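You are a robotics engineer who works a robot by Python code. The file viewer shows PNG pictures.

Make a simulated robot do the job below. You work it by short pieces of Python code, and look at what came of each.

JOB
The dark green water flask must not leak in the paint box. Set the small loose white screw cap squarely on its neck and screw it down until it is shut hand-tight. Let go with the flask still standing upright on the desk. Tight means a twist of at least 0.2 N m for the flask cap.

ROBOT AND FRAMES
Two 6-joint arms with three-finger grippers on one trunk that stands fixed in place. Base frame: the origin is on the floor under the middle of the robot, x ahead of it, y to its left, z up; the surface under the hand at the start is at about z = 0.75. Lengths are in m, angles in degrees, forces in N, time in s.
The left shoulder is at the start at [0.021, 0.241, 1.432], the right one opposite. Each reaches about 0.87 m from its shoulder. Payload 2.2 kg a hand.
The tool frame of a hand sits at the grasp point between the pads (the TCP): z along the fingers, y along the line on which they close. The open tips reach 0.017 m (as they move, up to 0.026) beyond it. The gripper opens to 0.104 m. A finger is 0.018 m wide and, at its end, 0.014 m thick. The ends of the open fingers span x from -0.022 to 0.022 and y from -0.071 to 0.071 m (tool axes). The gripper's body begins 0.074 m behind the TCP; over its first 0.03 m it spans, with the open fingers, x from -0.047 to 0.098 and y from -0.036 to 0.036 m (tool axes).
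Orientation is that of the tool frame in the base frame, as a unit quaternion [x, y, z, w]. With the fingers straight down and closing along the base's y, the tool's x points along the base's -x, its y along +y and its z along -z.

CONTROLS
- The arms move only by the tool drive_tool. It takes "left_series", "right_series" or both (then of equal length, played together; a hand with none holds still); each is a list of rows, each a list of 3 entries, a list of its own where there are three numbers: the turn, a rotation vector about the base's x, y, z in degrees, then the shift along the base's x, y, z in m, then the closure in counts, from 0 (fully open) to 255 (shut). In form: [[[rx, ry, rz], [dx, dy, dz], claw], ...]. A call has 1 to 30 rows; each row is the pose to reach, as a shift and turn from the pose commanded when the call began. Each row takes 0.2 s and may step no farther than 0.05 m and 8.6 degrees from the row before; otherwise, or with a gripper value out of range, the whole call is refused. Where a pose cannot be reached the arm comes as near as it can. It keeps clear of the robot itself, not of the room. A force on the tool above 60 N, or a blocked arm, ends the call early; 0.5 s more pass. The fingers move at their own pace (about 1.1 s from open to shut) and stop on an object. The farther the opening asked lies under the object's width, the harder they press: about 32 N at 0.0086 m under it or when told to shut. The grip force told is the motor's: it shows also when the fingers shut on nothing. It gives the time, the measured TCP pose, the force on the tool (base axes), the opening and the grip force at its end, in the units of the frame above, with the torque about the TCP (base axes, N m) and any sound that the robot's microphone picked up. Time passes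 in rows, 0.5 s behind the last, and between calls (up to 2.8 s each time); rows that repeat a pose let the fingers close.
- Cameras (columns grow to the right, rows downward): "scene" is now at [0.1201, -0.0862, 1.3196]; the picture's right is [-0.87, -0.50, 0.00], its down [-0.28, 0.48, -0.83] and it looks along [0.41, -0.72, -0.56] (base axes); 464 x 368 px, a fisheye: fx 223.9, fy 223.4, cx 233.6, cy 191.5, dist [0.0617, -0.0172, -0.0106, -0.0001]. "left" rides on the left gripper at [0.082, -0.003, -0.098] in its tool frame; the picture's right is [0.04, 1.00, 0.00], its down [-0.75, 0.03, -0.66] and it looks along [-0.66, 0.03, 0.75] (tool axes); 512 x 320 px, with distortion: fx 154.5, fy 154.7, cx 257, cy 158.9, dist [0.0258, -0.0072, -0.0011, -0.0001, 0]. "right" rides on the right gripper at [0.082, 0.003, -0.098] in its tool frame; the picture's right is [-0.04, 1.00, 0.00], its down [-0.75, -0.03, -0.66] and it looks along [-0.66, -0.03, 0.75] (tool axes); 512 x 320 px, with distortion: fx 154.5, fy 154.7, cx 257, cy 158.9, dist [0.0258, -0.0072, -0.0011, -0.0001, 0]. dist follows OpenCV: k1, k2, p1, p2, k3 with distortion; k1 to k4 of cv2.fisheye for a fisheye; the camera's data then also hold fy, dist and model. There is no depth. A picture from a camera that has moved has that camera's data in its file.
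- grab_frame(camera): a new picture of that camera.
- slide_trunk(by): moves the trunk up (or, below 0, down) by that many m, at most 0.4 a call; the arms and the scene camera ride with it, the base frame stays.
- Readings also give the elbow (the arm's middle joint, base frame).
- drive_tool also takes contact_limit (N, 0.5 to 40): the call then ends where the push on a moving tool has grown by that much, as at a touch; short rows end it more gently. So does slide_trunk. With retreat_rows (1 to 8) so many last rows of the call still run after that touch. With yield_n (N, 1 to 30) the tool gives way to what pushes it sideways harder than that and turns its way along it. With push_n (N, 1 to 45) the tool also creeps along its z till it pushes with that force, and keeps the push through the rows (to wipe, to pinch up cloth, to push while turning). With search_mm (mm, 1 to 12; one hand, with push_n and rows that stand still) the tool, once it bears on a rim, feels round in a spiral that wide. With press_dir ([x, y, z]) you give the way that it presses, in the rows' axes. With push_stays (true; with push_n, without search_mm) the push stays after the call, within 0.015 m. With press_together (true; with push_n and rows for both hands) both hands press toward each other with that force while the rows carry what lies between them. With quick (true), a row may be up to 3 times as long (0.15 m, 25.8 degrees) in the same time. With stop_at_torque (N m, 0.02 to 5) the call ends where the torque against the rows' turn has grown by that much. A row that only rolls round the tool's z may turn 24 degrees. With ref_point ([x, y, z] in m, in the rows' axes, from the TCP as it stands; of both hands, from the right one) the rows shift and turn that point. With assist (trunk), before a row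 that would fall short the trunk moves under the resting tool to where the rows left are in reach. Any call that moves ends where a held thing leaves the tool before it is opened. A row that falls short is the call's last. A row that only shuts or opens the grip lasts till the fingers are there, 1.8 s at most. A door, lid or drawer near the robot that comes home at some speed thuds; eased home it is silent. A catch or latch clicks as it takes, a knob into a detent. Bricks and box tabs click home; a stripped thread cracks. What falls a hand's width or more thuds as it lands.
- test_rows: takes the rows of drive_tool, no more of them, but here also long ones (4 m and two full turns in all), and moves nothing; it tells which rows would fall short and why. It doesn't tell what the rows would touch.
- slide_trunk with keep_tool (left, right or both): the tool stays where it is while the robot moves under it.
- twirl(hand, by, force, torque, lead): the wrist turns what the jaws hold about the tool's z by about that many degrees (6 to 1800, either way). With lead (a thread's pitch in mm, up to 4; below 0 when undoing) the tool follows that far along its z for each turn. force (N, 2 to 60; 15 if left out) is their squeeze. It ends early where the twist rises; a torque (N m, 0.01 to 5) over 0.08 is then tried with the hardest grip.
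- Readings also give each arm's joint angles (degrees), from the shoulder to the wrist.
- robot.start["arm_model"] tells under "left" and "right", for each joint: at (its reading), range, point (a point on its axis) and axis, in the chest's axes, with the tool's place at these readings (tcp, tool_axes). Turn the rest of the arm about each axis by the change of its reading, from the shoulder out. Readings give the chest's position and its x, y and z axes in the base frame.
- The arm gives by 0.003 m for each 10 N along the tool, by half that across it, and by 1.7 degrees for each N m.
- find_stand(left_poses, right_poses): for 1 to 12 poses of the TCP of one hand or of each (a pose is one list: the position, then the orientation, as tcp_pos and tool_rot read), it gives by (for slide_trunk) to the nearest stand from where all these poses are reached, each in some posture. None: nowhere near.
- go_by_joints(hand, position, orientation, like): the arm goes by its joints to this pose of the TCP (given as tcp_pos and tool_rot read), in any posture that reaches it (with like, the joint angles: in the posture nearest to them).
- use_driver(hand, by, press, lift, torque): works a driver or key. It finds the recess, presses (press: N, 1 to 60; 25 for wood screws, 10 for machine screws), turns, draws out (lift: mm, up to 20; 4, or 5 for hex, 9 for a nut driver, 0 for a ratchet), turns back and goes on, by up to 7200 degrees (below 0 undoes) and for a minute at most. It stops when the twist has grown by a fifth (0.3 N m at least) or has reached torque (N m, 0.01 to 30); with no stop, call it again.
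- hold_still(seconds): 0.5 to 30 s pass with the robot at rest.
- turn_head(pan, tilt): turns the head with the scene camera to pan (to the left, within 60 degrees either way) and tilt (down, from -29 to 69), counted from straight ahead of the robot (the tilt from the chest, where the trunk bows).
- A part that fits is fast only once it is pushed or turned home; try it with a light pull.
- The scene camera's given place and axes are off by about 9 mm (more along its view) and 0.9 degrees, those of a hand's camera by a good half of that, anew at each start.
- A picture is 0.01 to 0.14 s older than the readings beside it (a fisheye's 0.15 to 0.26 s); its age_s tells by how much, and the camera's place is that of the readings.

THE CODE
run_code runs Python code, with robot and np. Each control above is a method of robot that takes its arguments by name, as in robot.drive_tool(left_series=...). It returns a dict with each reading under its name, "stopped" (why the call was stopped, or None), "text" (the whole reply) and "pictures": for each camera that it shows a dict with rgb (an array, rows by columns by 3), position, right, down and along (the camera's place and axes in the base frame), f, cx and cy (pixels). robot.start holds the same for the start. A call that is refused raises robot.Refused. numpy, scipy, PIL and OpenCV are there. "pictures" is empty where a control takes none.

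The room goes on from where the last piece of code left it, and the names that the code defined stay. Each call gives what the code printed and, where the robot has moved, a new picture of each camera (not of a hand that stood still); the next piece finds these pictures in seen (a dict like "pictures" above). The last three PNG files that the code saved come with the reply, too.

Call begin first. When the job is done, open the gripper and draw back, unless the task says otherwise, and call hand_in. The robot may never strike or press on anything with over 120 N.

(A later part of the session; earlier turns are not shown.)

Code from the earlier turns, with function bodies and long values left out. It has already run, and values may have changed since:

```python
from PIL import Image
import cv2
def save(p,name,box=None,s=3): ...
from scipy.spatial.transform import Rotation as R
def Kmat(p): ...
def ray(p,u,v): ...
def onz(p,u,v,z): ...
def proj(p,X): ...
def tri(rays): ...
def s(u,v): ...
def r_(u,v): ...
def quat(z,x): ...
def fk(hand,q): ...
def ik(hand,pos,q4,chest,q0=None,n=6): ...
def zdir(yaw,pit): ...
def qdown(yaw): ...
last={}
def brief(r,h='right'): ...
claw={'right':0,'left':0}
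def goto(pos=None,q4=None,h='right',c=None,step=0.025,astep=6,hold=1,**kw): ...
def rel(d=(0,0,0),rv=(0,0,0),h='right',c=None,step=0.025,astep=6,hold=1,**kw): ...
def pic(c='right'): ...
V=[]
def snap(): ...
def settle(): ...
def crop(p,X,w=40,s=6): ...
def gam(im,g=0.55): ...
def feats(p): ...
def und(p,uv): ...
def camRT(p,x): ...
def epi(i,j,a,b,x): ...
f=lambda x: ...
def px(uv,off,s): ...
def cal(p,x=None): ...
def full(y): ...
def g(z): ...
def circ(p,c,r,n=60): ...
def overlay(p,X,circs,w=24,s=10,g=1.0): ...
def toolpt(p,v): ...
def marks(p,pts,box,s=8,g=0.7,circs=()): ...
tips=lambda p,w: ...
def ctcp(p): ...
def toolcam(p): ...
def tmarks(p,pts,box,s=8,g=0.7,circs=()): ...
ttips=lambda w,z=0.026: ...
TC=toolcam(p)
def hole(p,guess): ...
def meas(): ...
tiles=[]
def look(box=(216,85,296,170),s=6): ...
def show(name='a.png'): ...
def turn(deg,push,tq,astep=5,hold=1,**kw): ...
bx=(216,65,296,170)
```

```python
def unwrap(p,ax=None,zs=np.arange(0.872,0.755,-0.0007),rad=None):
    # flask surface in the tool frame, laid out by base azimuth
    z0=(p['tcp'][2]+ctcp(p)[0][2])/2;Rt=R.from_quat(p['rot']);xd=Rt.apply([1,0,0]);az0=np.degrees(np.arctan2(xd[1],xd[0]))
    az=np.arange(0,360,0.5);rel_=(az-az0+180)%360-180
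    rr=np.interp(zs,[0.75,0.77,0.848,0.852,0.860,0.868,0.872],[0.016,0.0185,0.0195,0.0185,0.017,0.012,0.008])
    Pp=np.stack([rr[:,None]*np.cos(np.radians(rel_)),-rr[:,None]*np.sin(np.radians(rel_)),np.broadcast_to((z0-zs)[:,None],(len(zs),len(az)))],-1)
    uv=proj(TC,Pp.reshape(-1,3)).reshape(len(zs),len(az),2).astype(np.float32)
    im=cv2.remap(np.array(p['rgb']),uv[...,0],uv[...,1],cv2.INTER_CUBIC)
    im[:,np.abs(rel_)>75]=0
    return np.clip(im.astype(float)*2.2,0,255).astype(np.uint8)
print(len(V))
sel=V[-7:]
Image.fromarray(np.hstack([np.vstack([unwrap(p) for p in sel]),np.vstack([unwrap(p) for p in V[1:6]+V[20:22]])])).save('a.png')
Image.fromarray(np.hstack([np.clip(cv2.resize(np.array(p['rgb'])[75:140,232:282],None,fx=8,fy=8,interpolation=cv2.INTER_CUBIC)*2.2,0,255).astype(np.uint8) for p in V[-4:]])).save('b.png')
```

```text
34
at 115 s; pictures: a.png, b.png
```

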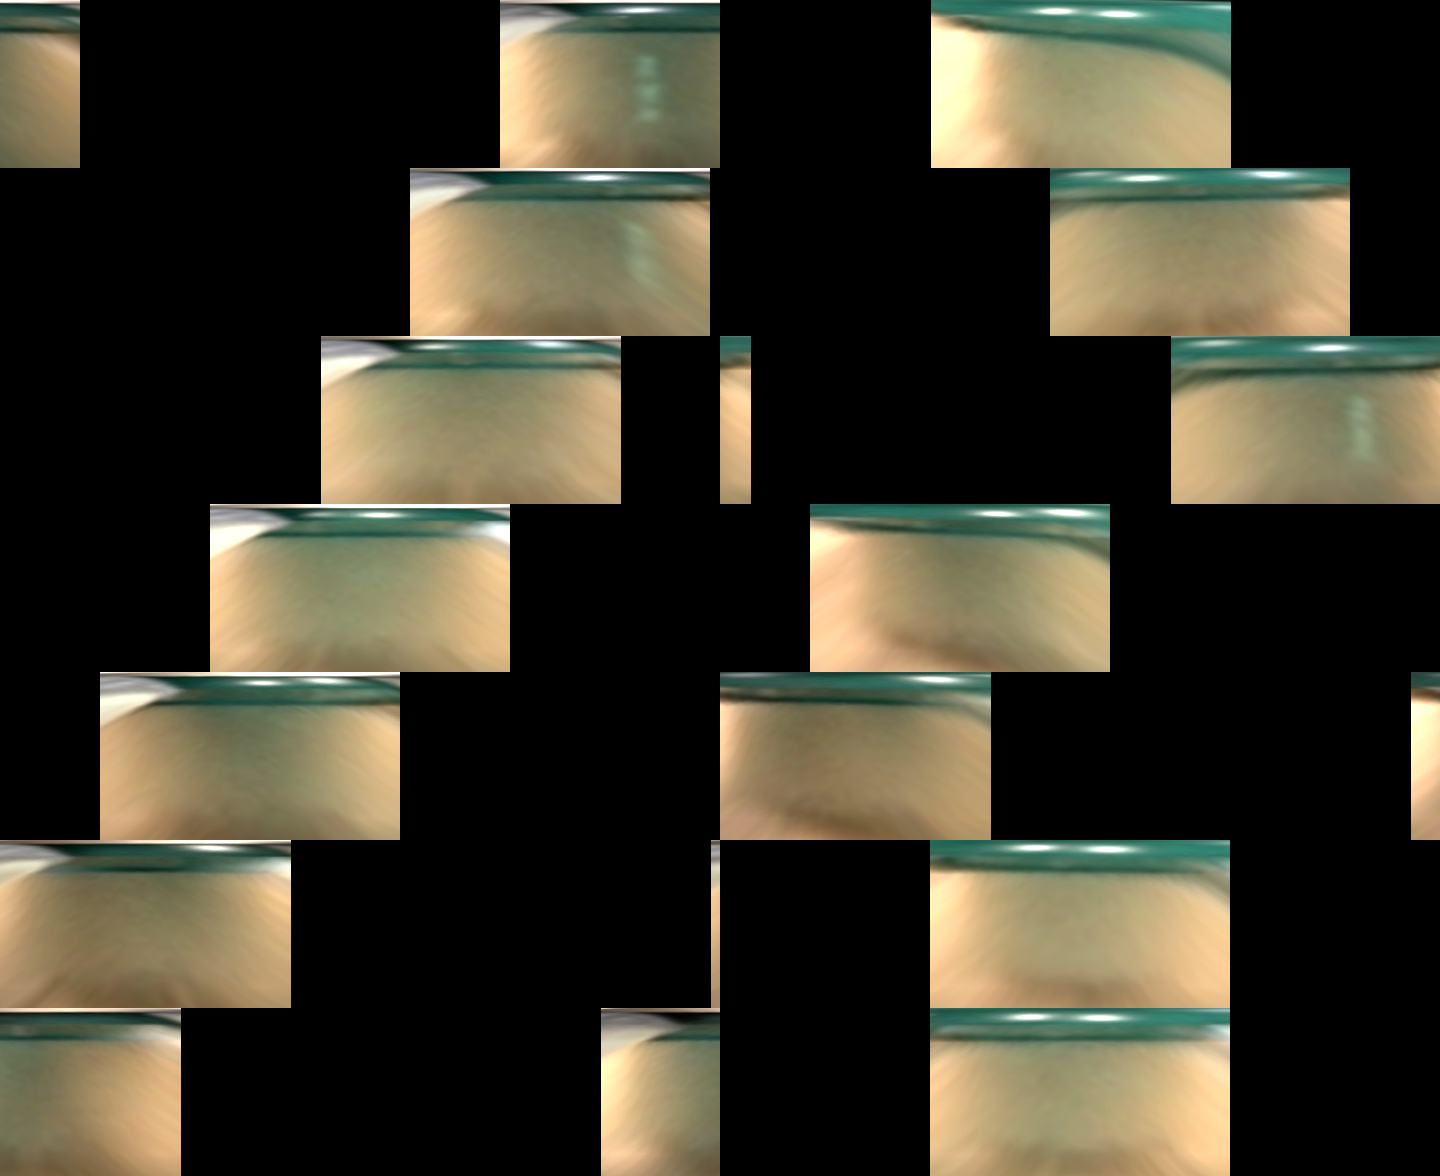

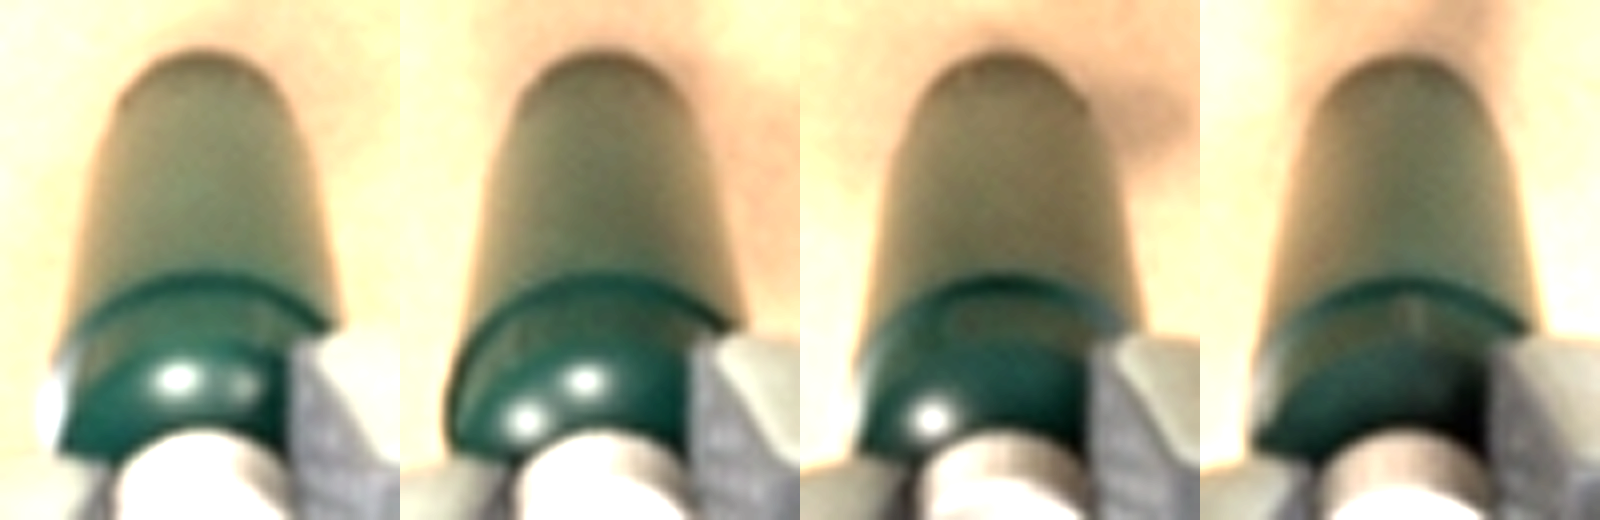

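```python
def force(sec=2):
    r=robot.hold_still(seconds=sec);last.update(r);print('   mean F',r['right_contact_force'],'M',r['right_moment'],'z',r['right_tcp_pos'][2]);return np.array(r['right_contact_force']),np.array(r['right_moment'])
F,M=force()
rel([0,0,(F[2]-1.5)*0.0003],step=0.001,hold=2);force()
rel(c=170,hold=3);look(bx,5)
n0=len(V)-1
for k in range(3):
    rel(rv=[0,0,62],astep=8);look(bx,5)
show()
for k in range(2):
    rel(rv=[0,0,62],astep=8);look(bx,5)
show('b.png')
Image.fromarray(np.vstack([unwrap(p) for p in V[n0:]])).save('c.png')
```

```text
mean F [-0.5, -0.3, 10.6] M [-0.07, 0.06, 0.01] z 0.8956
t 118.2 stop: None pos [ 0.5569 -0.4936  0.8956] rot [ 0.991  0.131 -0.001  0.003] F [0.3, -0.3, 4.2] M [-0.08, -0.02, 0.01] w 0.0208 gf 30.7 q [43.3, 25.6, 0.0, 46.8, 18.2, -92.0, 147.8]
   >> right joints allow a turn about the tool's z of: [20.0, -320.0]
   mean F [1.0, 0.4, 4.9] M [-0.03, -0.01, -0.02] z 0.8956
t 121.8 stop: None pos [ 0.5564 -0.4942  0.8931] rot [ 0.991  0.131 -0.001  0.003] F [0.6, -0.3, 0.6] M [0.01, 0.01, -0.06] w 0.0345 gf 0.1 q [43.5, 25.5, 0.0, 46.4, 18.1, -91.9, 147.8]
   >> right joints allow a turn about the tool's z of: [20.0, -320.0]
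  tcp [ 0.556  -0.495   0.8931] F [-0.6, 0.1, -0.2] M [-0.02, -0.03, 0.01] w 0.0345
t 124.4 stop: None pos [ 0.5563 -0.4928  0.8908] rot [0.782 0.624 0.004 0.   ] F [-0.2, -0.4, 0.2] M [-0.04, 0.01, 0.02] w 0.0345 gf 0.0 q [43.0, 25.6, 0.0, 46.7, 19.0, -91.6, 85.7]
   >> right joints allow a turn about the tool's z of: [80.0, -250.0]
  tcp [ 0.556  -0.4937  0.8907] F [0.1, -0.2, 0.7] M [0.02, -0.02, -0.01] w 0.0345
t 126.9 stop: None pos [ 0.5559 -0.4933  0.8908] rot [0.348 0.937 0.002 0.001] F [0.6, -0.3, -0.4] M [0.01, 0.01, -0.02] w 0.0345 gf 0.0 q [43.0, 25.7, 0.0, 46.7, 18.9, -91.6, 23.5]
   >> right joints allow a turn about the tool's z of: [140.0, -190.0]
  tcp [ 0.5555 -0.4935  0.8913] F [0.6, 0.7, 0.2] M [0.0, 0.03, 0.03] w 0.0345
t 129.5 stop: None pos [ 0.5565 -0.4949  0.8906] rot [-0.181  0.983  0.003 -0.002] F [0.8, -1.1, -0.9] M [0.02, -0.04, 0.0] w 0.0345 gf 0.2 q [43.9, 25.6, 0.0, 45.3, 18.6, -91.5, -38.5]
   >> right joints allow a turn about the tool's z of: [210.0, -130.0]
  tcp [ 0.5562 -0.4941  0.8909] F [-0.1, 0.4, -0.3] M [0.0, -0.01, -0.02] w 0.0345
t 132.2 stop: None pos [ 0.5565 -0.4922  0.8912] rot [-0.663  0.748  0.002  0.001] F [-0.8, -0.5, -0.2] M [0.04, -0.04, 0.02] w 0.0345 gf 0.1 q [43.6, 25.5, 0.0, 45.7, 18.6, -91.5, -100.6]
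   >> right joints allow a turn about the tool's z of: [270.0, -70.0]
  tcp [ 0.5559 -0.4924  0.8909] F [0.1, 0.9, 0.5] M [-0.01, 0.01, 0.0] w 0.0345
t 135.0 stop: None pos [ 0.555  -0.4935  0.8915] rot [ 0.954 -0.3   -0.002 -0.001] F [0.4, 0.0, 0.1] M [0.0, -0.02, 0.02] w 0.0345 gf 0.0 q [43.3, 25.6, 0.0, 46.4, 18.7, -92.0, -162.4]
   >> right joints allow a turn about the tool's z of: [330.0, -10.0]
  tcp [ 0.5544 -0.4935  0.8911] F [-0.1, 0.3, -0.1] M [-0.01, 0.03, 0.02] w 0.0345
at 136 s; pictures: scene, right, a.png, b.png, c.png
```

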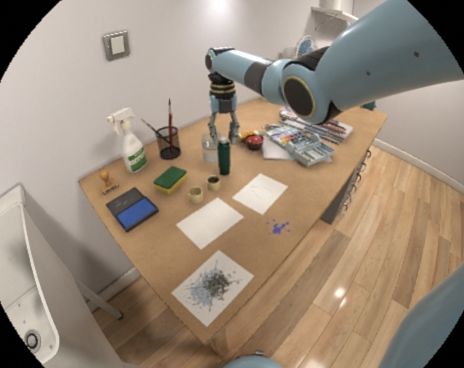

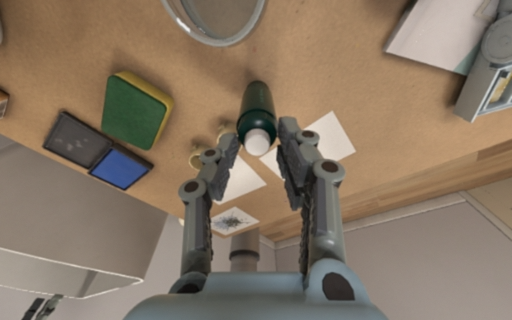

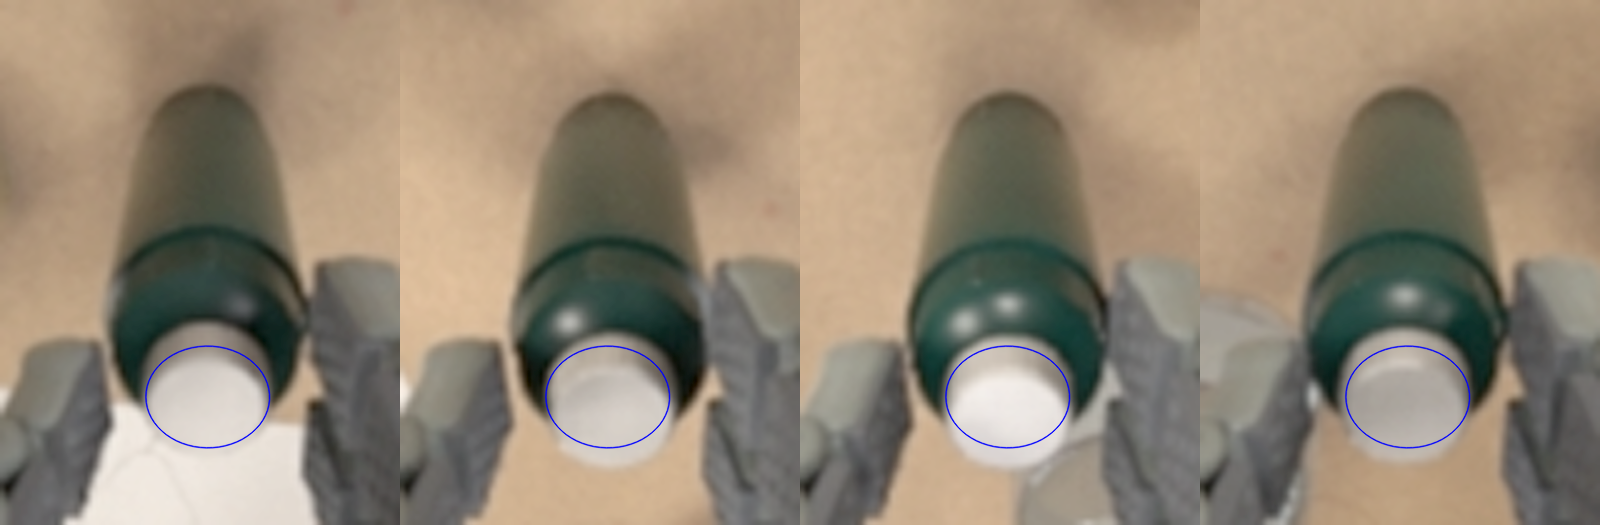

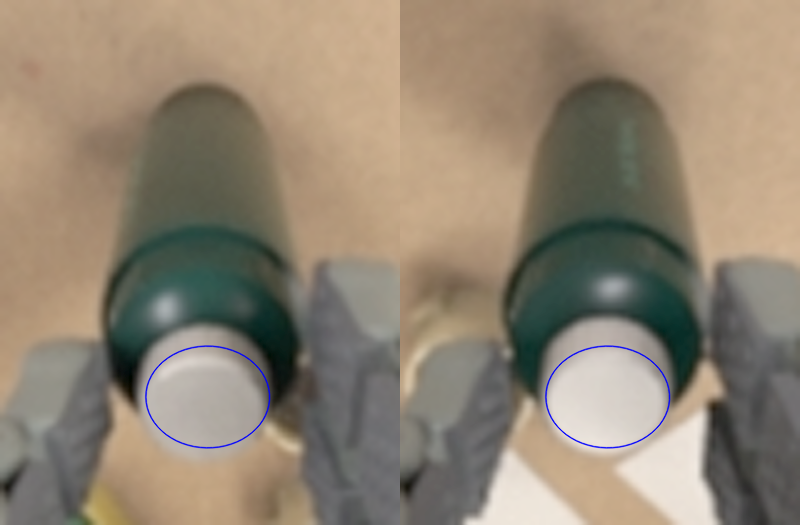

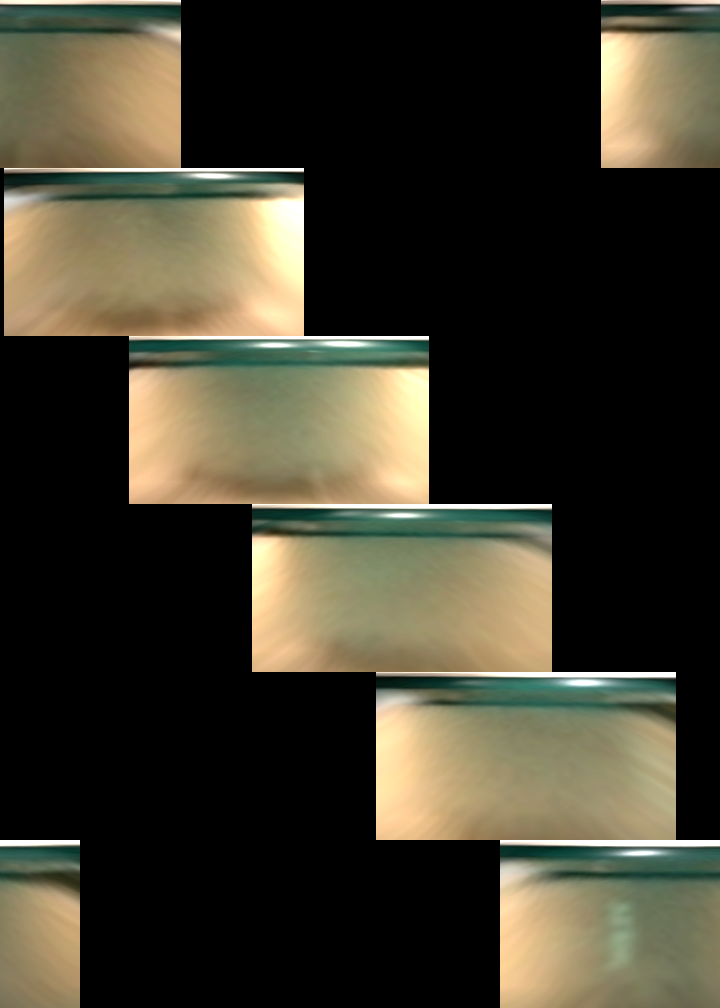

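```python
def captop(p):
    im=np.array(p['rgb']).astype(float);c=cv2.resize(im[120:170,232:282],None,fx=8,fy=8,interpolation=cv2.INTER_CUBIC)
    return c
rel([0,0,0.0038],step=0.002,hold=2);p=look(bx,5);tiles.clear()
Image.fromarray(np.hstack([tmarks(q,[],(232,120,282,170),14,g=1,circs=[([0,0,0.017],0.0105)]) for q in (V[27],p)])).save('a.png')
```

```text
t 136.4 stop: None pos [ 0.5561 -0.4939  0.895 ] rot [ 0.954 -0.301 -0.002 -0.001] F [-0.2, -0.1, -1.0] M [0.02, -0.02, -0.02] w 0.0345 gf 0.1 q [43.5, 25.7, 0.0, 46.6, 18.7, -92.4, -162.3]
   >> right joints allow a turn about the tool's z of: [330.0, -10.0]
  tcp [ 0.555  -0.4938  0.8955] F [0.6, 0.3, -0.4] M [0.02, 0.0, -0.01] w 0.0345
at 137 s; pictures: scene, right, a.png
```

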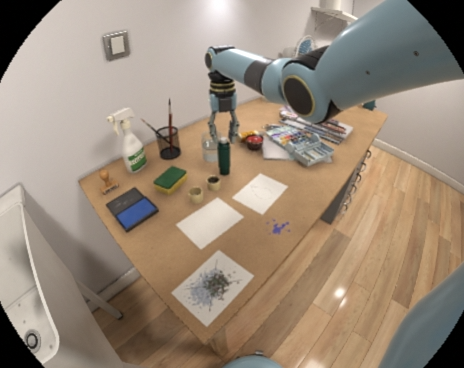

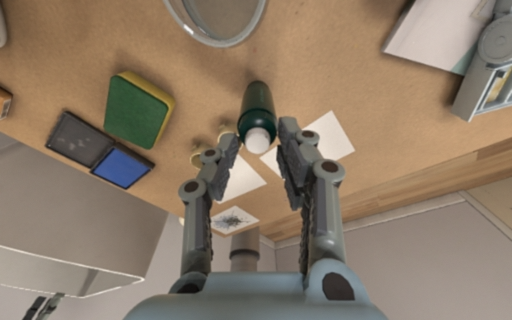

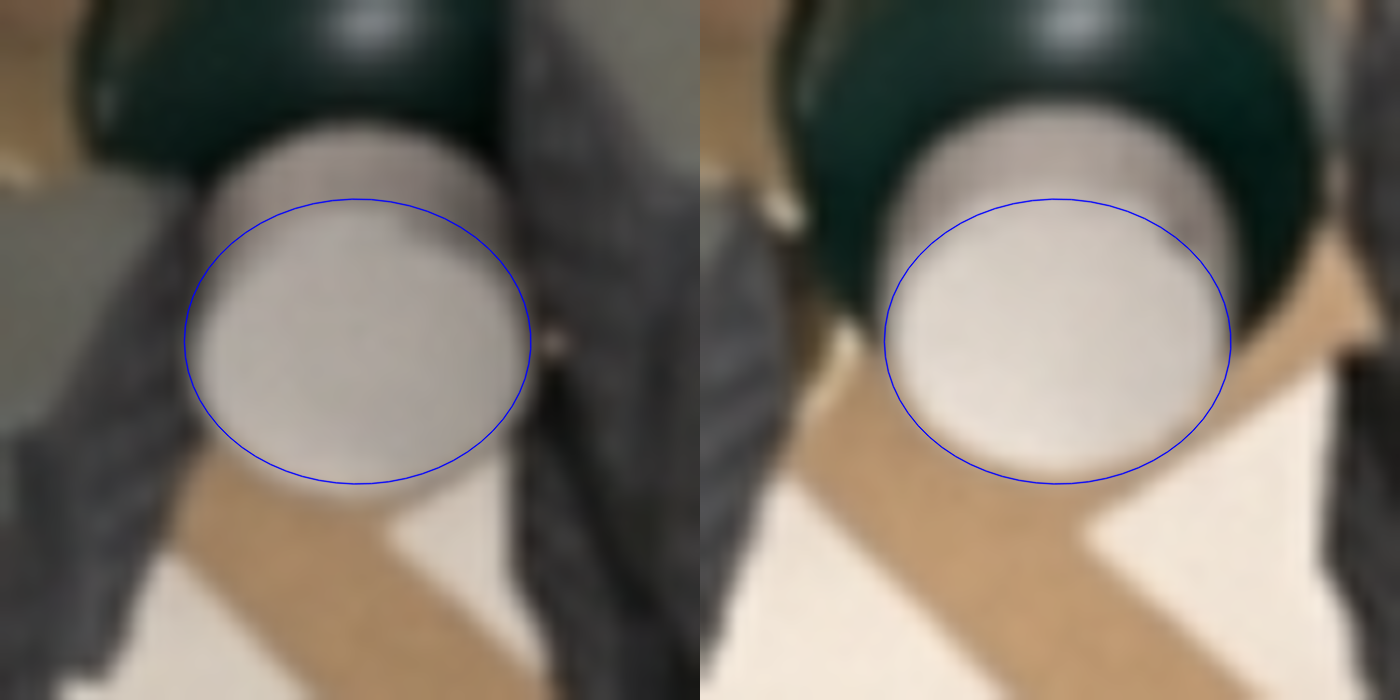

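```python
rel([0.0011,-0.0008,-0.0004],hold=2);p=look(bx,5)
def grip():
    rows=[[[0,0,0],[0,0,0],c] for c in (185,195,200,205,210,218,230,255,255,255)]
    r=robot.drive_tool(right_series=rows);claw['right']=255;brief(r)
grip();look(bx,5);force(1.5)
r=turn(20,18,0.2,astep=3,hold=3);look(bx,5)
if not r['stopped']:
    r=turn(20,18,0.2,astep=3,hold=3);look(bx,5)
show()
Image.fromarray(np.vstack([unwrap(p) for p in V[-4:]])).save('c.png')
```

```text
t 137.6 stop: None pos [ 0.5574 -0.4952  0.8947] rot [ 0.954 -0.301 -0.002 -0.001] F [-0.6, 1.1, -0.5] M [0.01, 0.01, 0.0] w 0.0345 gf 0.1 q [43.9, 25.6, 0.0, 45.8, 18.5, -92.0, -162.5]
   >> right joints allow a turn about the tool's z of: [330.0, -10.0]
  tcp [ 0.5564 -0.4953  0.8943] F [-0.1, 0.5, 0.7] M [0.01, 0.04, -0.01] w 0.0345
t 141.0 stop: None pos [ 0.5572 -0.4948  0.895 ] rot [ 0.954 -0.301 -0.001  0.001] F [-0.5, -0.2, 0.8] M [-0.05, -0.04, 0.04] w 0.021 gf 31.7 q [43.6, 25.6, 0.0, 46.3, 18.4, -92.1, -162.3]
   >> right joints allow a turn about the tool's z of: [330.0, -10.0]
  tcp [ 0.5562 -0.4946  0.895 ] F [-0.6, 0.1, 1.2] M [-0.01, -0.03, 0.01] w 0.021
   mean F [1.5, -1.0, 0.6] M [-0.04, -0.02, -0.04] z 0.8932
t 145.3 stop: None pos [ 0.5565 -0.4947  0.8929] rot [ 0.887 -0.462  0.002 -0.001] F [-0.9, 1.1, 17.9] M [-0.02, 0.04, 0.02] w 0.021 gf 31.2 q [44.1, 25.6, 0.0, 45.2, 18.5, -91.3, -142.7]
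   >> right joints allow a turn about the tool's z of: [310.0, -30.0]
  tcp [ 0.5562 -0.4947  0.894 ] F [-0.9, 0.0, 18.8] M [-0.03, 0.09, 0.03] w 0.021
t 148.3 stop: None pos [ 0.5575 -0.4948  0.8945] rot [ 0.796 -0.606  0.003  0.   ] F [-1.2, -0.2, 16.4] M [-0.02, 0.06, 0.03] w 0.021 gf 31.8 q [44.0, 25.6, 0.0, 45.4, 18.4, -91.3, -123.0]
   >> right joints allow a turn about the tool's z of: [290.0, -50.0]
  tcp [ 0.5562 -0.4945  0.894 ] F [-1.0, 0.0, 16.7] M [-0.04, 0.08, 0.04] w 0.021
at 149 s; pictures: scene, right, a.png, c.png
```

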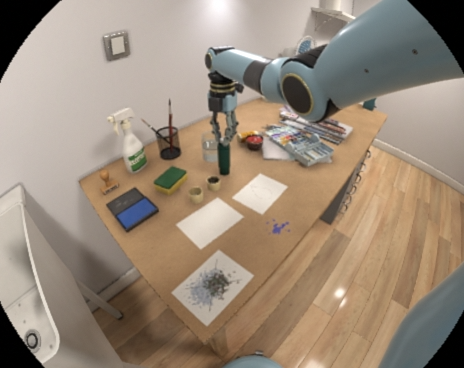

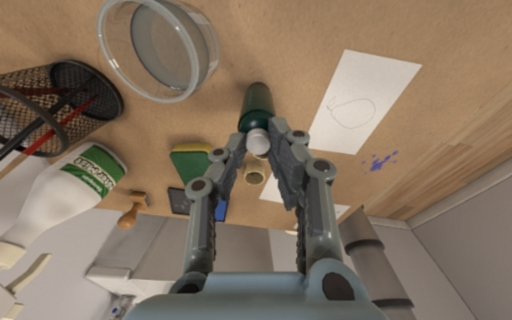

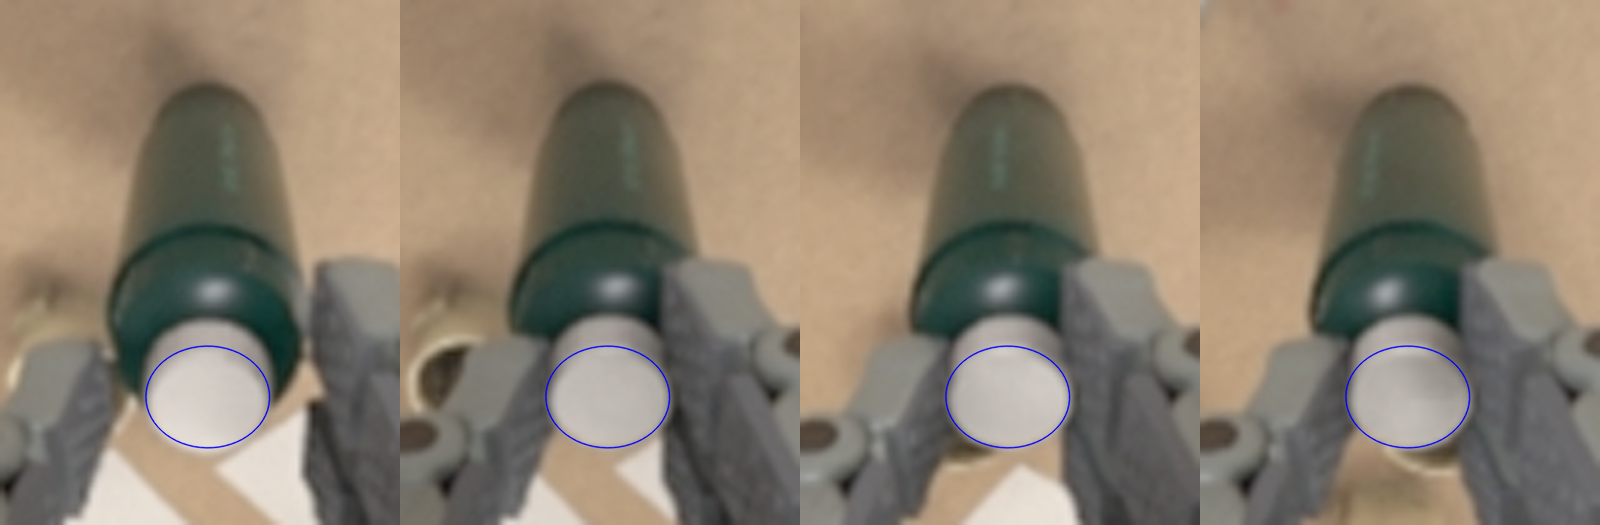

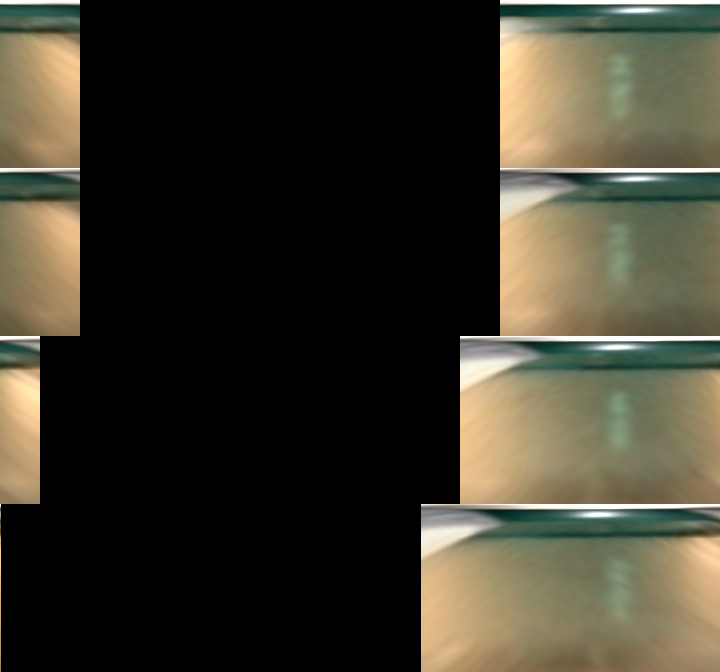

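```python
n0=len(V)
for k in range(4):
    r=turn(30,18,0.14,astep=3,hold=2);look(bx,5)
    if r['stopped'] or last['right_moment'][2]>0.09: break
show()
```

```text
t 152.8 stop: None pos [ 0.5579 -0.4944  0.8946] rot [-0.61   0.793 -0.002  0.   ] F [0.3, -0.7, 18.5] M [-0.05, 0.07, 0.05] w 0.021 gf 31.2 q [44.2, 25.6, 0.0, 45.0, 18.2, -91.2, -92.8]
   >> right joints allow a turn about the tool's z of: [260.0, -80.0]
  tcp [ 0.5569 -0.4946  0.8941] F [-0.1, -0.1, 18.4] M [-0.08, 0.05, 0.06] w 0.021
t 156.6 stop: None pos [ 0.5582 -0.4943  0.8945] rot [-0.384  0.923 -0.001 -0.001] F [1.1, -0.4, 18.6] M [-0.05, 0.06, 0.11] w 0.021 gf 31.0 q [44.4, 25.5, 0.0, 44.7, 18.2, -91.2, -63.0]
   >> right joints allow a turn about the tool's z of: [230.0, -110.0]
  tcp [ 0.5572 -0.4937  0.8941] F [-0.4, -0.1, 17.9] M [-0.02, 0.09, 0.12] w 0.021
at 157 s; pictures: scene, right, a.png
```

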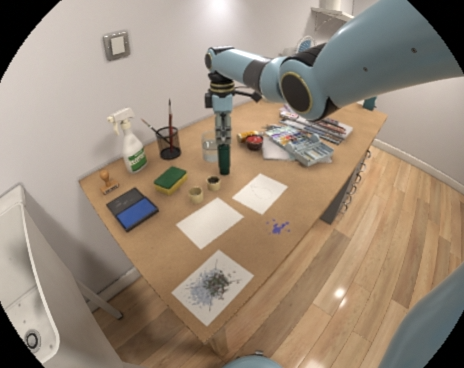

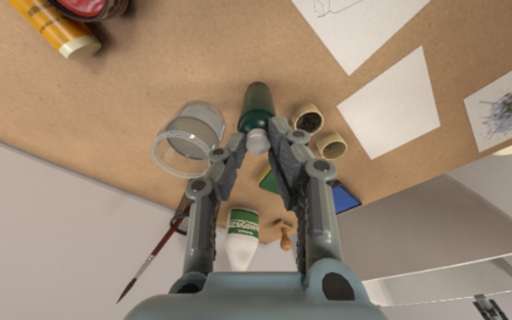

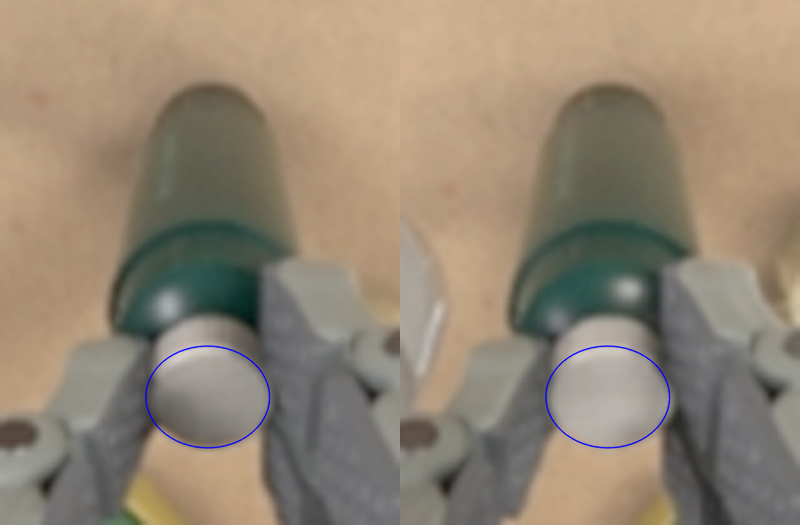

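```python
def letter(p):
    # bearing of the lettering relative to the tool's x
    z0=0.894;az=np.arange(-70,70,0.5);zs=np.arange(0.832,0.790,-0.001)
    Pp=np.stack([np.broadcast_to(0.019*np.cos(np.radians(az)),(len(zs),len(az))),np.broadcast_to(-0.019*np.sin(np.radians(az)),(len(zs),len(az))),np.broadcast_to((z0-zs)[:,None],(len(zs),len(az)))],-1)
    uv=proj(TC,Pp.reshape(-1,3)).reshape(len(zs),len(az),2).astype(np.float32)
    im=cv2.remap(np.array(p['rgb']).astype(np.float32),uv[...,0],uv[...,1],cv2.INTER_CUBIC).mean(0)
    from scipy.ndimage import gaussian_filter1d as gf
    sg=im[:,1]-0.6*im[:,0];d=gf(sg,5)-gf(sg,18);d[:20]=0;d[-20:]=0;k=np.argmax(d)
    return az[k],round(float(d[k]),2)
print([letter(p) for p in V[-6:]])
def rep():
    p=look(bx,5);print('  letter',letter(p))
    ms=[robot.hold_still(seconds=1)['right_moment'][2] for _ in range(3)];print('  Mz',ms)
r=turn(20,30,0.3,astep=2,hold=3);rep()
show()
```

```text
[(np.float64(-15.0), 3.9), (np.float64(-15.5), 4.05), (np.float64(4.5), 4.05), (np.float64(24.0), 3.39), (np.float64(26.0), 3.05), (np.float64(27.5), 2.75)]
t 160.0 stop: None pos [ 0.5581 -0.4945  0.8945] rot [-0.216  0.976  0.     0.001] F [-1.6, -0.3, 28.7] M [-0.02, 0.16, 0.11] w 0.021 gf 30.6 q [45.0, 25.4, 0.0, 43.6, 18.0, -90.5, -43.2]
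   >> right joints allow a turn about the tool's z of: [210.0, -130.0]
  tcp [ 0.5586 -0.4946  0.8946] F [-1.2, 0.3, 29.4] M [-0.02, 0.19, 0.09] w 0.021
  letter (np.float64(32.0), 2.62)
  Mz [0.04, 0.01, -0.02]
at 164 s; pictures: scene, right, a.png
```

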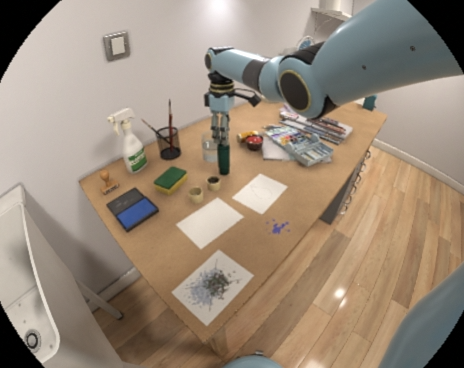

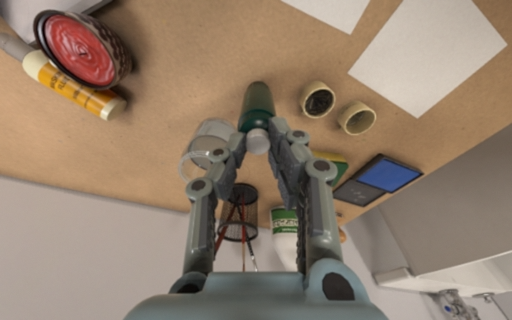

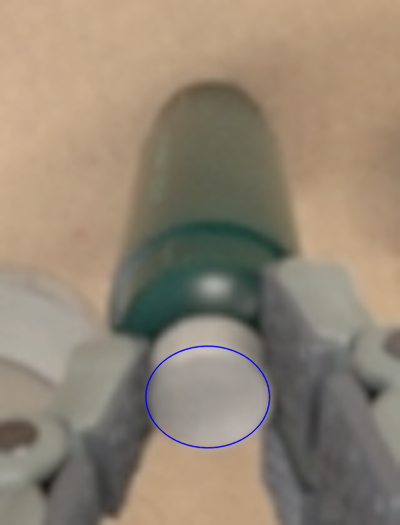

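```python
for k in range(5):
    F,M=force(1)
    if F[2]<2.5: break
    rel([0,0,min(0.006,(F[2]-1)*0.0003)],step=0.001,hold=2)
look(bx,5);show()
print(last['text'])
```

```text
mean F [-1.6, -1.0, 29.4] M [0.01, 0.17, -0.01] z 0.8945
t 166.2 stop: None pos [ 0.5579 -0.4944  0.8946] rot [-0.215  0.977  0.     0.002] F [0.4, -0.7, 17.4] M [-0.07, 0.07, -0.01] w 0.021 gf 31.2 q [44.4, 25.5, 0.0, 44.7, 18.3, -91.0, -42.6]
   >> right joints allow a turn about the tool's z of: [210.0, -130.0]
   mean F [0.9, -1.2, 18.2] M [-0.02, 0.05, 0.01] z 0.8946
t 168.9 stop: None pos [ 0.5573 -0.4926  0.8953] rot [-0.215  0.977  0.     0.002] F [1.2, -0.6, 8.8] M [-0.09, -0.06, -0.01] w 0.021 gf 31.3 q [44.0, 25.7, 0.0, 45.6, 18.6, -91.4, -42.4]
   >> right joints allow a turn about the tool's z of: [210.0, -130.0]
   mean F [1.7, -0.7, 8.2] M [-0.04, -0.06, -0.01] z 0.8953
t 171.0 stop: None pos [ 0.5573 -0.4938  0.894 ] rot [-0.215  0.977  0.     0.002] F [0.8, -1.0, 5.5] M [-0.1, -0.1, 0.0] w 0.021 gf 31.9 q [43.5, 25.7, 0.0, 46.5, 18.8, -91.8, -42.2]
   >> right joints allow a turn about the tool's z of: [210.0, -130.0]
   mean F [1.6, -0.7, 5.4] M [-0.09, -0.11, 0.03] z 0.8939
t 172.9 stop: None pos [ 0.5569 -0.4939  0.8939] rot [-0.215  0.977  0.002  0.001] F [0.1, 0.0, 3.2] M [-0.04, -0.03, -0.01] w 0.021 gf 31.2 q [43.5, 25.7, 0.0, 46.4, 18.8, -92.0, -42.2]
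   >> right joints allow a turn about the tool's z of: [210.0, -130.0]
   mean F [0.8, -0.1, 2.8] M [-0.07, -0.1, -0.01] z 0.8939
t 174.8 stop: None pos [ 0.5556 -0.4931  0.8934] rot [-0.215  0.977  0.002 -0.001] F [1.4, 0.3, 0.4] M [-0.01, 0.01, -0.01] w 0.021 gf 31.3 q [43.6, 25.7, 0.0, 46.3, 18.8, -92.1, -42.3]
   >> right joints allow a turn about the tool's z of: [210.0, -130.0]
  tcp [ 0.5557 -0.4937  0.8938] F [0.8, 0.2, 0.4] M [0.0, -0.03, -0.01] w 0.021
time_s: 175.3
left_tcp_pos: [0.502, 0.2407, 0.9219]
left_tool_rot: [0.0, 1.0, 0.0, 0.0]
left_contact_force: [0.5, 0.2, 0.2]
left_mean force: [0.27, -0.49, -0.62]
left_moment: [0.0, 0.01, -0.03]
left_gripper_width: 0.1039
left_gripper_force: 0.0
left_joint angles: [26.2, 0.0, 0.0, 88.4, 0.0, -113.8, 0.0]
left_elbow: [0.1993, 0.2426, 1.0343]
right_tcp_pos: [0.5556, -0.493, 0.8934]
right_tool_rot: [-0.215, 0.977, 0.002, -0.001]
right_contact_force: [0.8, 0.2, 0.4]
right_mean force: [0.12, -0.33, 1.16]
right_moment: [0.0, -0.03, -0.01]
right_gripper_width: 0.021
right_gripper_force: 31.3
right_joint angles: [43.6, 25.7, 0.0, 46.3, 18.8, -92.1, -42.3]
right_elbow: [0.2591, -0.3914, 1.1281]
trunk travel left (down, up): [-0.524, 0.218]
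chest position: [0.0044, -0.0003, 1.3322]
chest axes: [[0.9999, 0.0, -0.0149], [0.0, 1.0, 0.0], [0.0149, 0.0, 0.9999]]
head pan, tilt: [-48.0, 42.1]
at 175 s; pictures: scene, a.png
```

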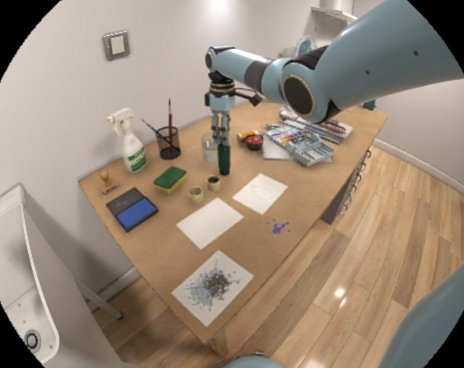

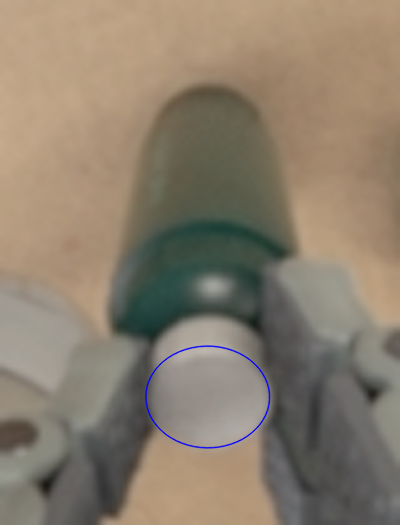

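```python
HOME=np.array([0.5557,-0.4937,0.8938])
def rowto(h,pos,q4):
    p0=np.array(last[h+'_tcp_pos']);R0_=R.from_quat(last[h+'_tool_rot'])
    return [list(np.degrees((R.from_quat(q4)*R0_.inv()).as_rotvec())),list(np.array(pos)-p0),claw[h]]
def tst(h,poses):
    return robot.test_rows(**{h+'_series':[rowto(h,p,q) for p,q in poses]})['text']
import re
def short(t):
    if 'every row' in t: return 'ok'
    m=re.search(r'row \d+: ([^;]*); short by ([\d.]+) m and ([\d.]+)',t);return (m.group(1)[:26]+' '+m.group(2)+'/'+m.group(3)) if m else t
CH=np.array([0.004,0,1.332])
for x in [0.5,0.55,0.58,0.61]:
    for z in [0.95,1.0,1.05]:
        print('R',x,z,[(y,short(tst('right',[([x,-0.3,z],qdown(25)),([x,y,z],qdown(25))]))) for y in (-0.16,-0.12,-0.08)])
for x in [0.5,0.55,0.58,0.61]:
    for z in [0.92,0.97,1.02]:
      for pit in [0,20]:
        q=quat(zdir(-90,pit),[0,0,1])
        print('L',x,z,pit,[(y,short(tst('left',[([x,0.1,z+0.05],q),([x,y,z],q)]))) for y in (-0.08,-0.12,-0.16)])
```

```text
R 0.5 0.95 [(-0.16, 'joint 5 at its end (1 is a 0.02/0.0'), (-0.12, 'joint 5 at its end (1 is a 0.02/0.0'), (-0.08, 'joint 5 at its end (1 is a 0.02/0.0')]
R 0.5 1.0 [(-0.16, 'joint 5 at its end (1 is a 0.075/0.0'), (-0.12, 'joint 5 at its end (1 is a 0.075/0.0'), (-0.08, 'joint 5 at its end (1 is a 0.075/0.0')]
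R 0.5 1.05 [(-0.16, 'joint 5 at its end (1 is a 0.117/0.0'), (-0.12, 'joint 5 at its end (1 is a 0.117/0.0'), (-0.08, 'joint 5 at its end (1 is a 0.117/0.0')]
R 0.55 0.95 [(-0.16, 'ok'), (-0.12, 'the arm would meet the rob 0.01/0.0'), (-0.08, 'the arm would meet the rob 0.049/0.0')]
R 0.55 1.0 [(-0.16, 'joint 5 at its end (1 is a 0.04/0.0'), (-0.12, 'joint 5 at its end (1 is a 0.04/0.0'), (-0.08, 'joint 5 at its end (1 is a 0.04/0.0')]
R 0.55 1.05 [(-0.16, 'joint 5 at its end (1 is a 0.09/0.0'), (-0.12, 'joint 5 at its end (1 is a 0.09/0.0'), (-0.08, 'joint 5 at its end (1 is a 0.09/0.0')]
R 0.58 0.95 [(-0.16, 'ok'), (-0.12, 'ok'), (-0.08, 'the arm would meet the rob 0.023/0.0')]
R 0.58 1.0 [(-0.16, 'ok'), (-0.12, 'ok'), (-0.08, 'the arm would meet the rob 0.024/0.0')]
R 0.58 1.05 [(-0.16, 'joint 5 at its end (1 is a 0.068/0.0'), (-0.12, 'joint 5 at its end (1 is a 0.068/0.0'), (-0.08, 'joint 5 at its end (1 is a 0.068/0.0')]
R 0.61 0.95 [(-0.16, 'ok'), (-0.12, 'ok'), (-0.08, 'ok')]
R 0.61 1.0 [(-0.16, 'ok'), (-0.12, 'ok'), (-0.08, 'ok')]
R 0.61 1.05 [(-0.16, 'joint 5 at its end (1 is a 0.011/0.0'), (-0.12, 'joint 5 at its end (1 is a 0.011/0.0'), (-0.08, 'joint 5 at its end (1 is a 0.011/0.0')]
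L 0.5 0.92 0 [(-0.08, 'joint 5 at its end (1 is a 0.144/116.0'), (-0.12, 'joint 5 at its end (1 is a 0.144/116.0'), (-0.16, 'joint 5 at its end (1 is a 0.144/116.0')]
L 0.5 0.92 20 [(-0.08, 'joint 5 at its end (1 is a 0.143/105.0'), (-0.12, 'joint 5 at its end (1 is a 0.143/105.0'), (-0.16, 'joint 5 at its end (1 is a 0.143/105.0')]
L 0.5 0.97 0 [(-0.08, 'joint 5 at its end (1 is a 0.167/116.0'), (-0.12, 'joint 5 at its end (1 is a 0.167/116.0'), (-0.16, 'joint 5 at its end (1 is a 0.167/116.0')]
L 0.5 0.97 20 [(-0.08, 'joint 5 at its end (1 is a 0.166/106.0'), (-0.12, 'joint 5 at its end (1 is a 0.166/106.0'), (-0.16, 'joint 5 at its end (1 is a 0.166/106.0')]
L 0.5 1.02 0 [(-0.08, 'joint 5 at its end (1 is a 0.2/117.0'), (-0.12, 'joint 5 at its end (1 is a 0.2/117.0'), (-0.16, 'joint 5 at its end (1 is a 0.2/117.0')]
L 0.5 1.02 20 [(-0.08, 'joint 5 at its end (1 is a 0.199/106.0'), (-0.12, 'joint 5 at its end (1 is a 0.199/106.0'), (-0.16, 'joint 5 at its end (1 is a 0.199/106.0')]
L 0.55 0.92 0 [(-0.08, 'joint 5 at its end (1 is a 0.15/115.0'), (-0.12, 'joint 5 at its end (1 is a 0.15/115.0'), (-0.16, 'joint 5 at its end (1 is a 0.15/115.0')]
L 0.55 0.92 20 [(-0.08, 'joint 5 at its end (1 is a 0.148/104.0'), (-0.12, 'joint 5 at its end (1 is a 0.148/104.0'), (-0.16, 'joint 5 at its end (1 is a 0.148/104.0')]
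L 0.55 0.97 0 [(-0.08, 'joint 5 at its end (1 is a 0.173/116.0'), (-0.12, 'joint 5 at its end (1 is a 0.173/116.0'), (-0.16, 'joint 5 at its end (1 is a 0.173/116.0')]
L 0.55 0.97 20 [(-0.08, 'joint 5 at its end (1 is a 0.172/105.0'), (-0.12, 'joint 5 at its end (1 is a 0.172/105.0'), (-0.16, 'joint 5 at its end (1 is a 0.172/105.0')]
L 0.55 1.02 0 [(-0.08, 'joint 5 at its end (1 is a 0.205/116.0'), (-0.12, 'joint 5 at its end (1 is a 0.205/116.0'), (-0.16, 'joint 5 at its end (1 is a 0.205/116.0')]
L 0.55 1.02 20 [(-0.08, 'joint 5 at its end (1 is a 0.204/106.0'), (-0.12, 'joint 5 at its end (1 is a 0.204/106.0'), (-0.16, 'joint 5 at its end (1 is a 0.204/106.0')]
L 0.58 0.92 0 [(-0.08, 'joint 5 at its end (1 is a 0.16/114.0'), (-0.12, 'joint 5 at its end (1 is a 0.16/114.0'), (-0.16, 'joint 5 at its end (1 is a 0.16/114.0')]
L 0.58 0.92 20 [(-0.08, 'joint 5 at its end (1 is a 0.159/104.0'), (-0.12, 'joint 5 at its end (1 is a 0.159/104.0'), (-0.16, 'joint 5 at its end (1 is a 0.159/104.0')]
L 0.58 0.97 0 [(-0.08, 'joint 5 at its end (1 is a 0.183/116.0'), (-0.12, 'joint 5 at its end (1 is a 0.183/116.0'), (-0.16, 'joint 5 at its end (1 is a 0.183/116.0')]
L 0.58 0.97 20 [(-0.08, 'joint 5 at its end (1 is a 0.181/105.0'), (-0.12, 'joint 5 at its end (1 is a 0.181/105.0'), (-0.16, 'joint 5 at its end (1 is a 0.181/105.0')]
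L 0.58 1.02 0 [(-0.08, 'joint 5 at its end (1 is a 0.213/116.0'), (-0.12, 'joint 5 at its end (1 is a 0.213/116.0'), (-0.16, 'joint 5 at its end (1 is a 0.213/116.0')]
L 0.58 1.02 20 [(-0.08, 'joint 5 at its end (1 is a 0.212/106.0'), (-0.12, 'joint 5 at its end (1 is a 0.212/106.0'), (-0.16, 'joint 5 at its end (1 is a 0.212/106.0')]
L 0.61 0.92 0 [(-0.08, 'joint 5 at its end (1 is a 0.175/114.0'), (-0.12, 'joint 5 at its end (1 is a 0.175/114.0'), (-0.16, 'joint 5 at its end (1 is a 0.175/114.0')]
L 0.61 0.92 20 [(-0.08, 'joint 5 at its end (1 is a 0.172/103.0'), (-0.12, 'joint 5 at its end (1 is a 0.172/103.0'), (-0.16, 'joint 5 at its end (1 is a 0.172/103.0')]
L 0.61 0.97 0 [(-0.08, 'joint 5 at its end (1 is a 0.196/115.0'), (-0.12, 'joint 5 at its end (1 is a 0.196/115.0'), (-0.16, 'joint 5 at its end (1 is a 0.196/115.0')]
L 0.61 0.97 20 [(-0.08, 'joint 5 at its end (1 is a 0.193/104.0'), (-0.12, 'joint 5 at its end (1 is a 0.193/104.0'), (-0.16, 'joint 5 at its end (1 is a 0.193/104.0')]
L 0.61 1.02 0 [(-0.08, 'joint 5 at its end (1 is a 0.225/116.0'), (-0.12, 'joint 5 at its end (1 is a 0.225/116.0'), (-0.16, 'joint 5 at its end (1 is a 0.225/116.0')]
L 0.61 1.02 20 [(-0.08, 'joint 5 at its end (1 is a 0.223/105.0'), (-0.12, 'joint 5 at its end (1 is a 0.223/105.0'), (-0.16, 'joint 5 at its end (1 is a 0.223/105.0')]
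at 175 s; pictures: scene
```

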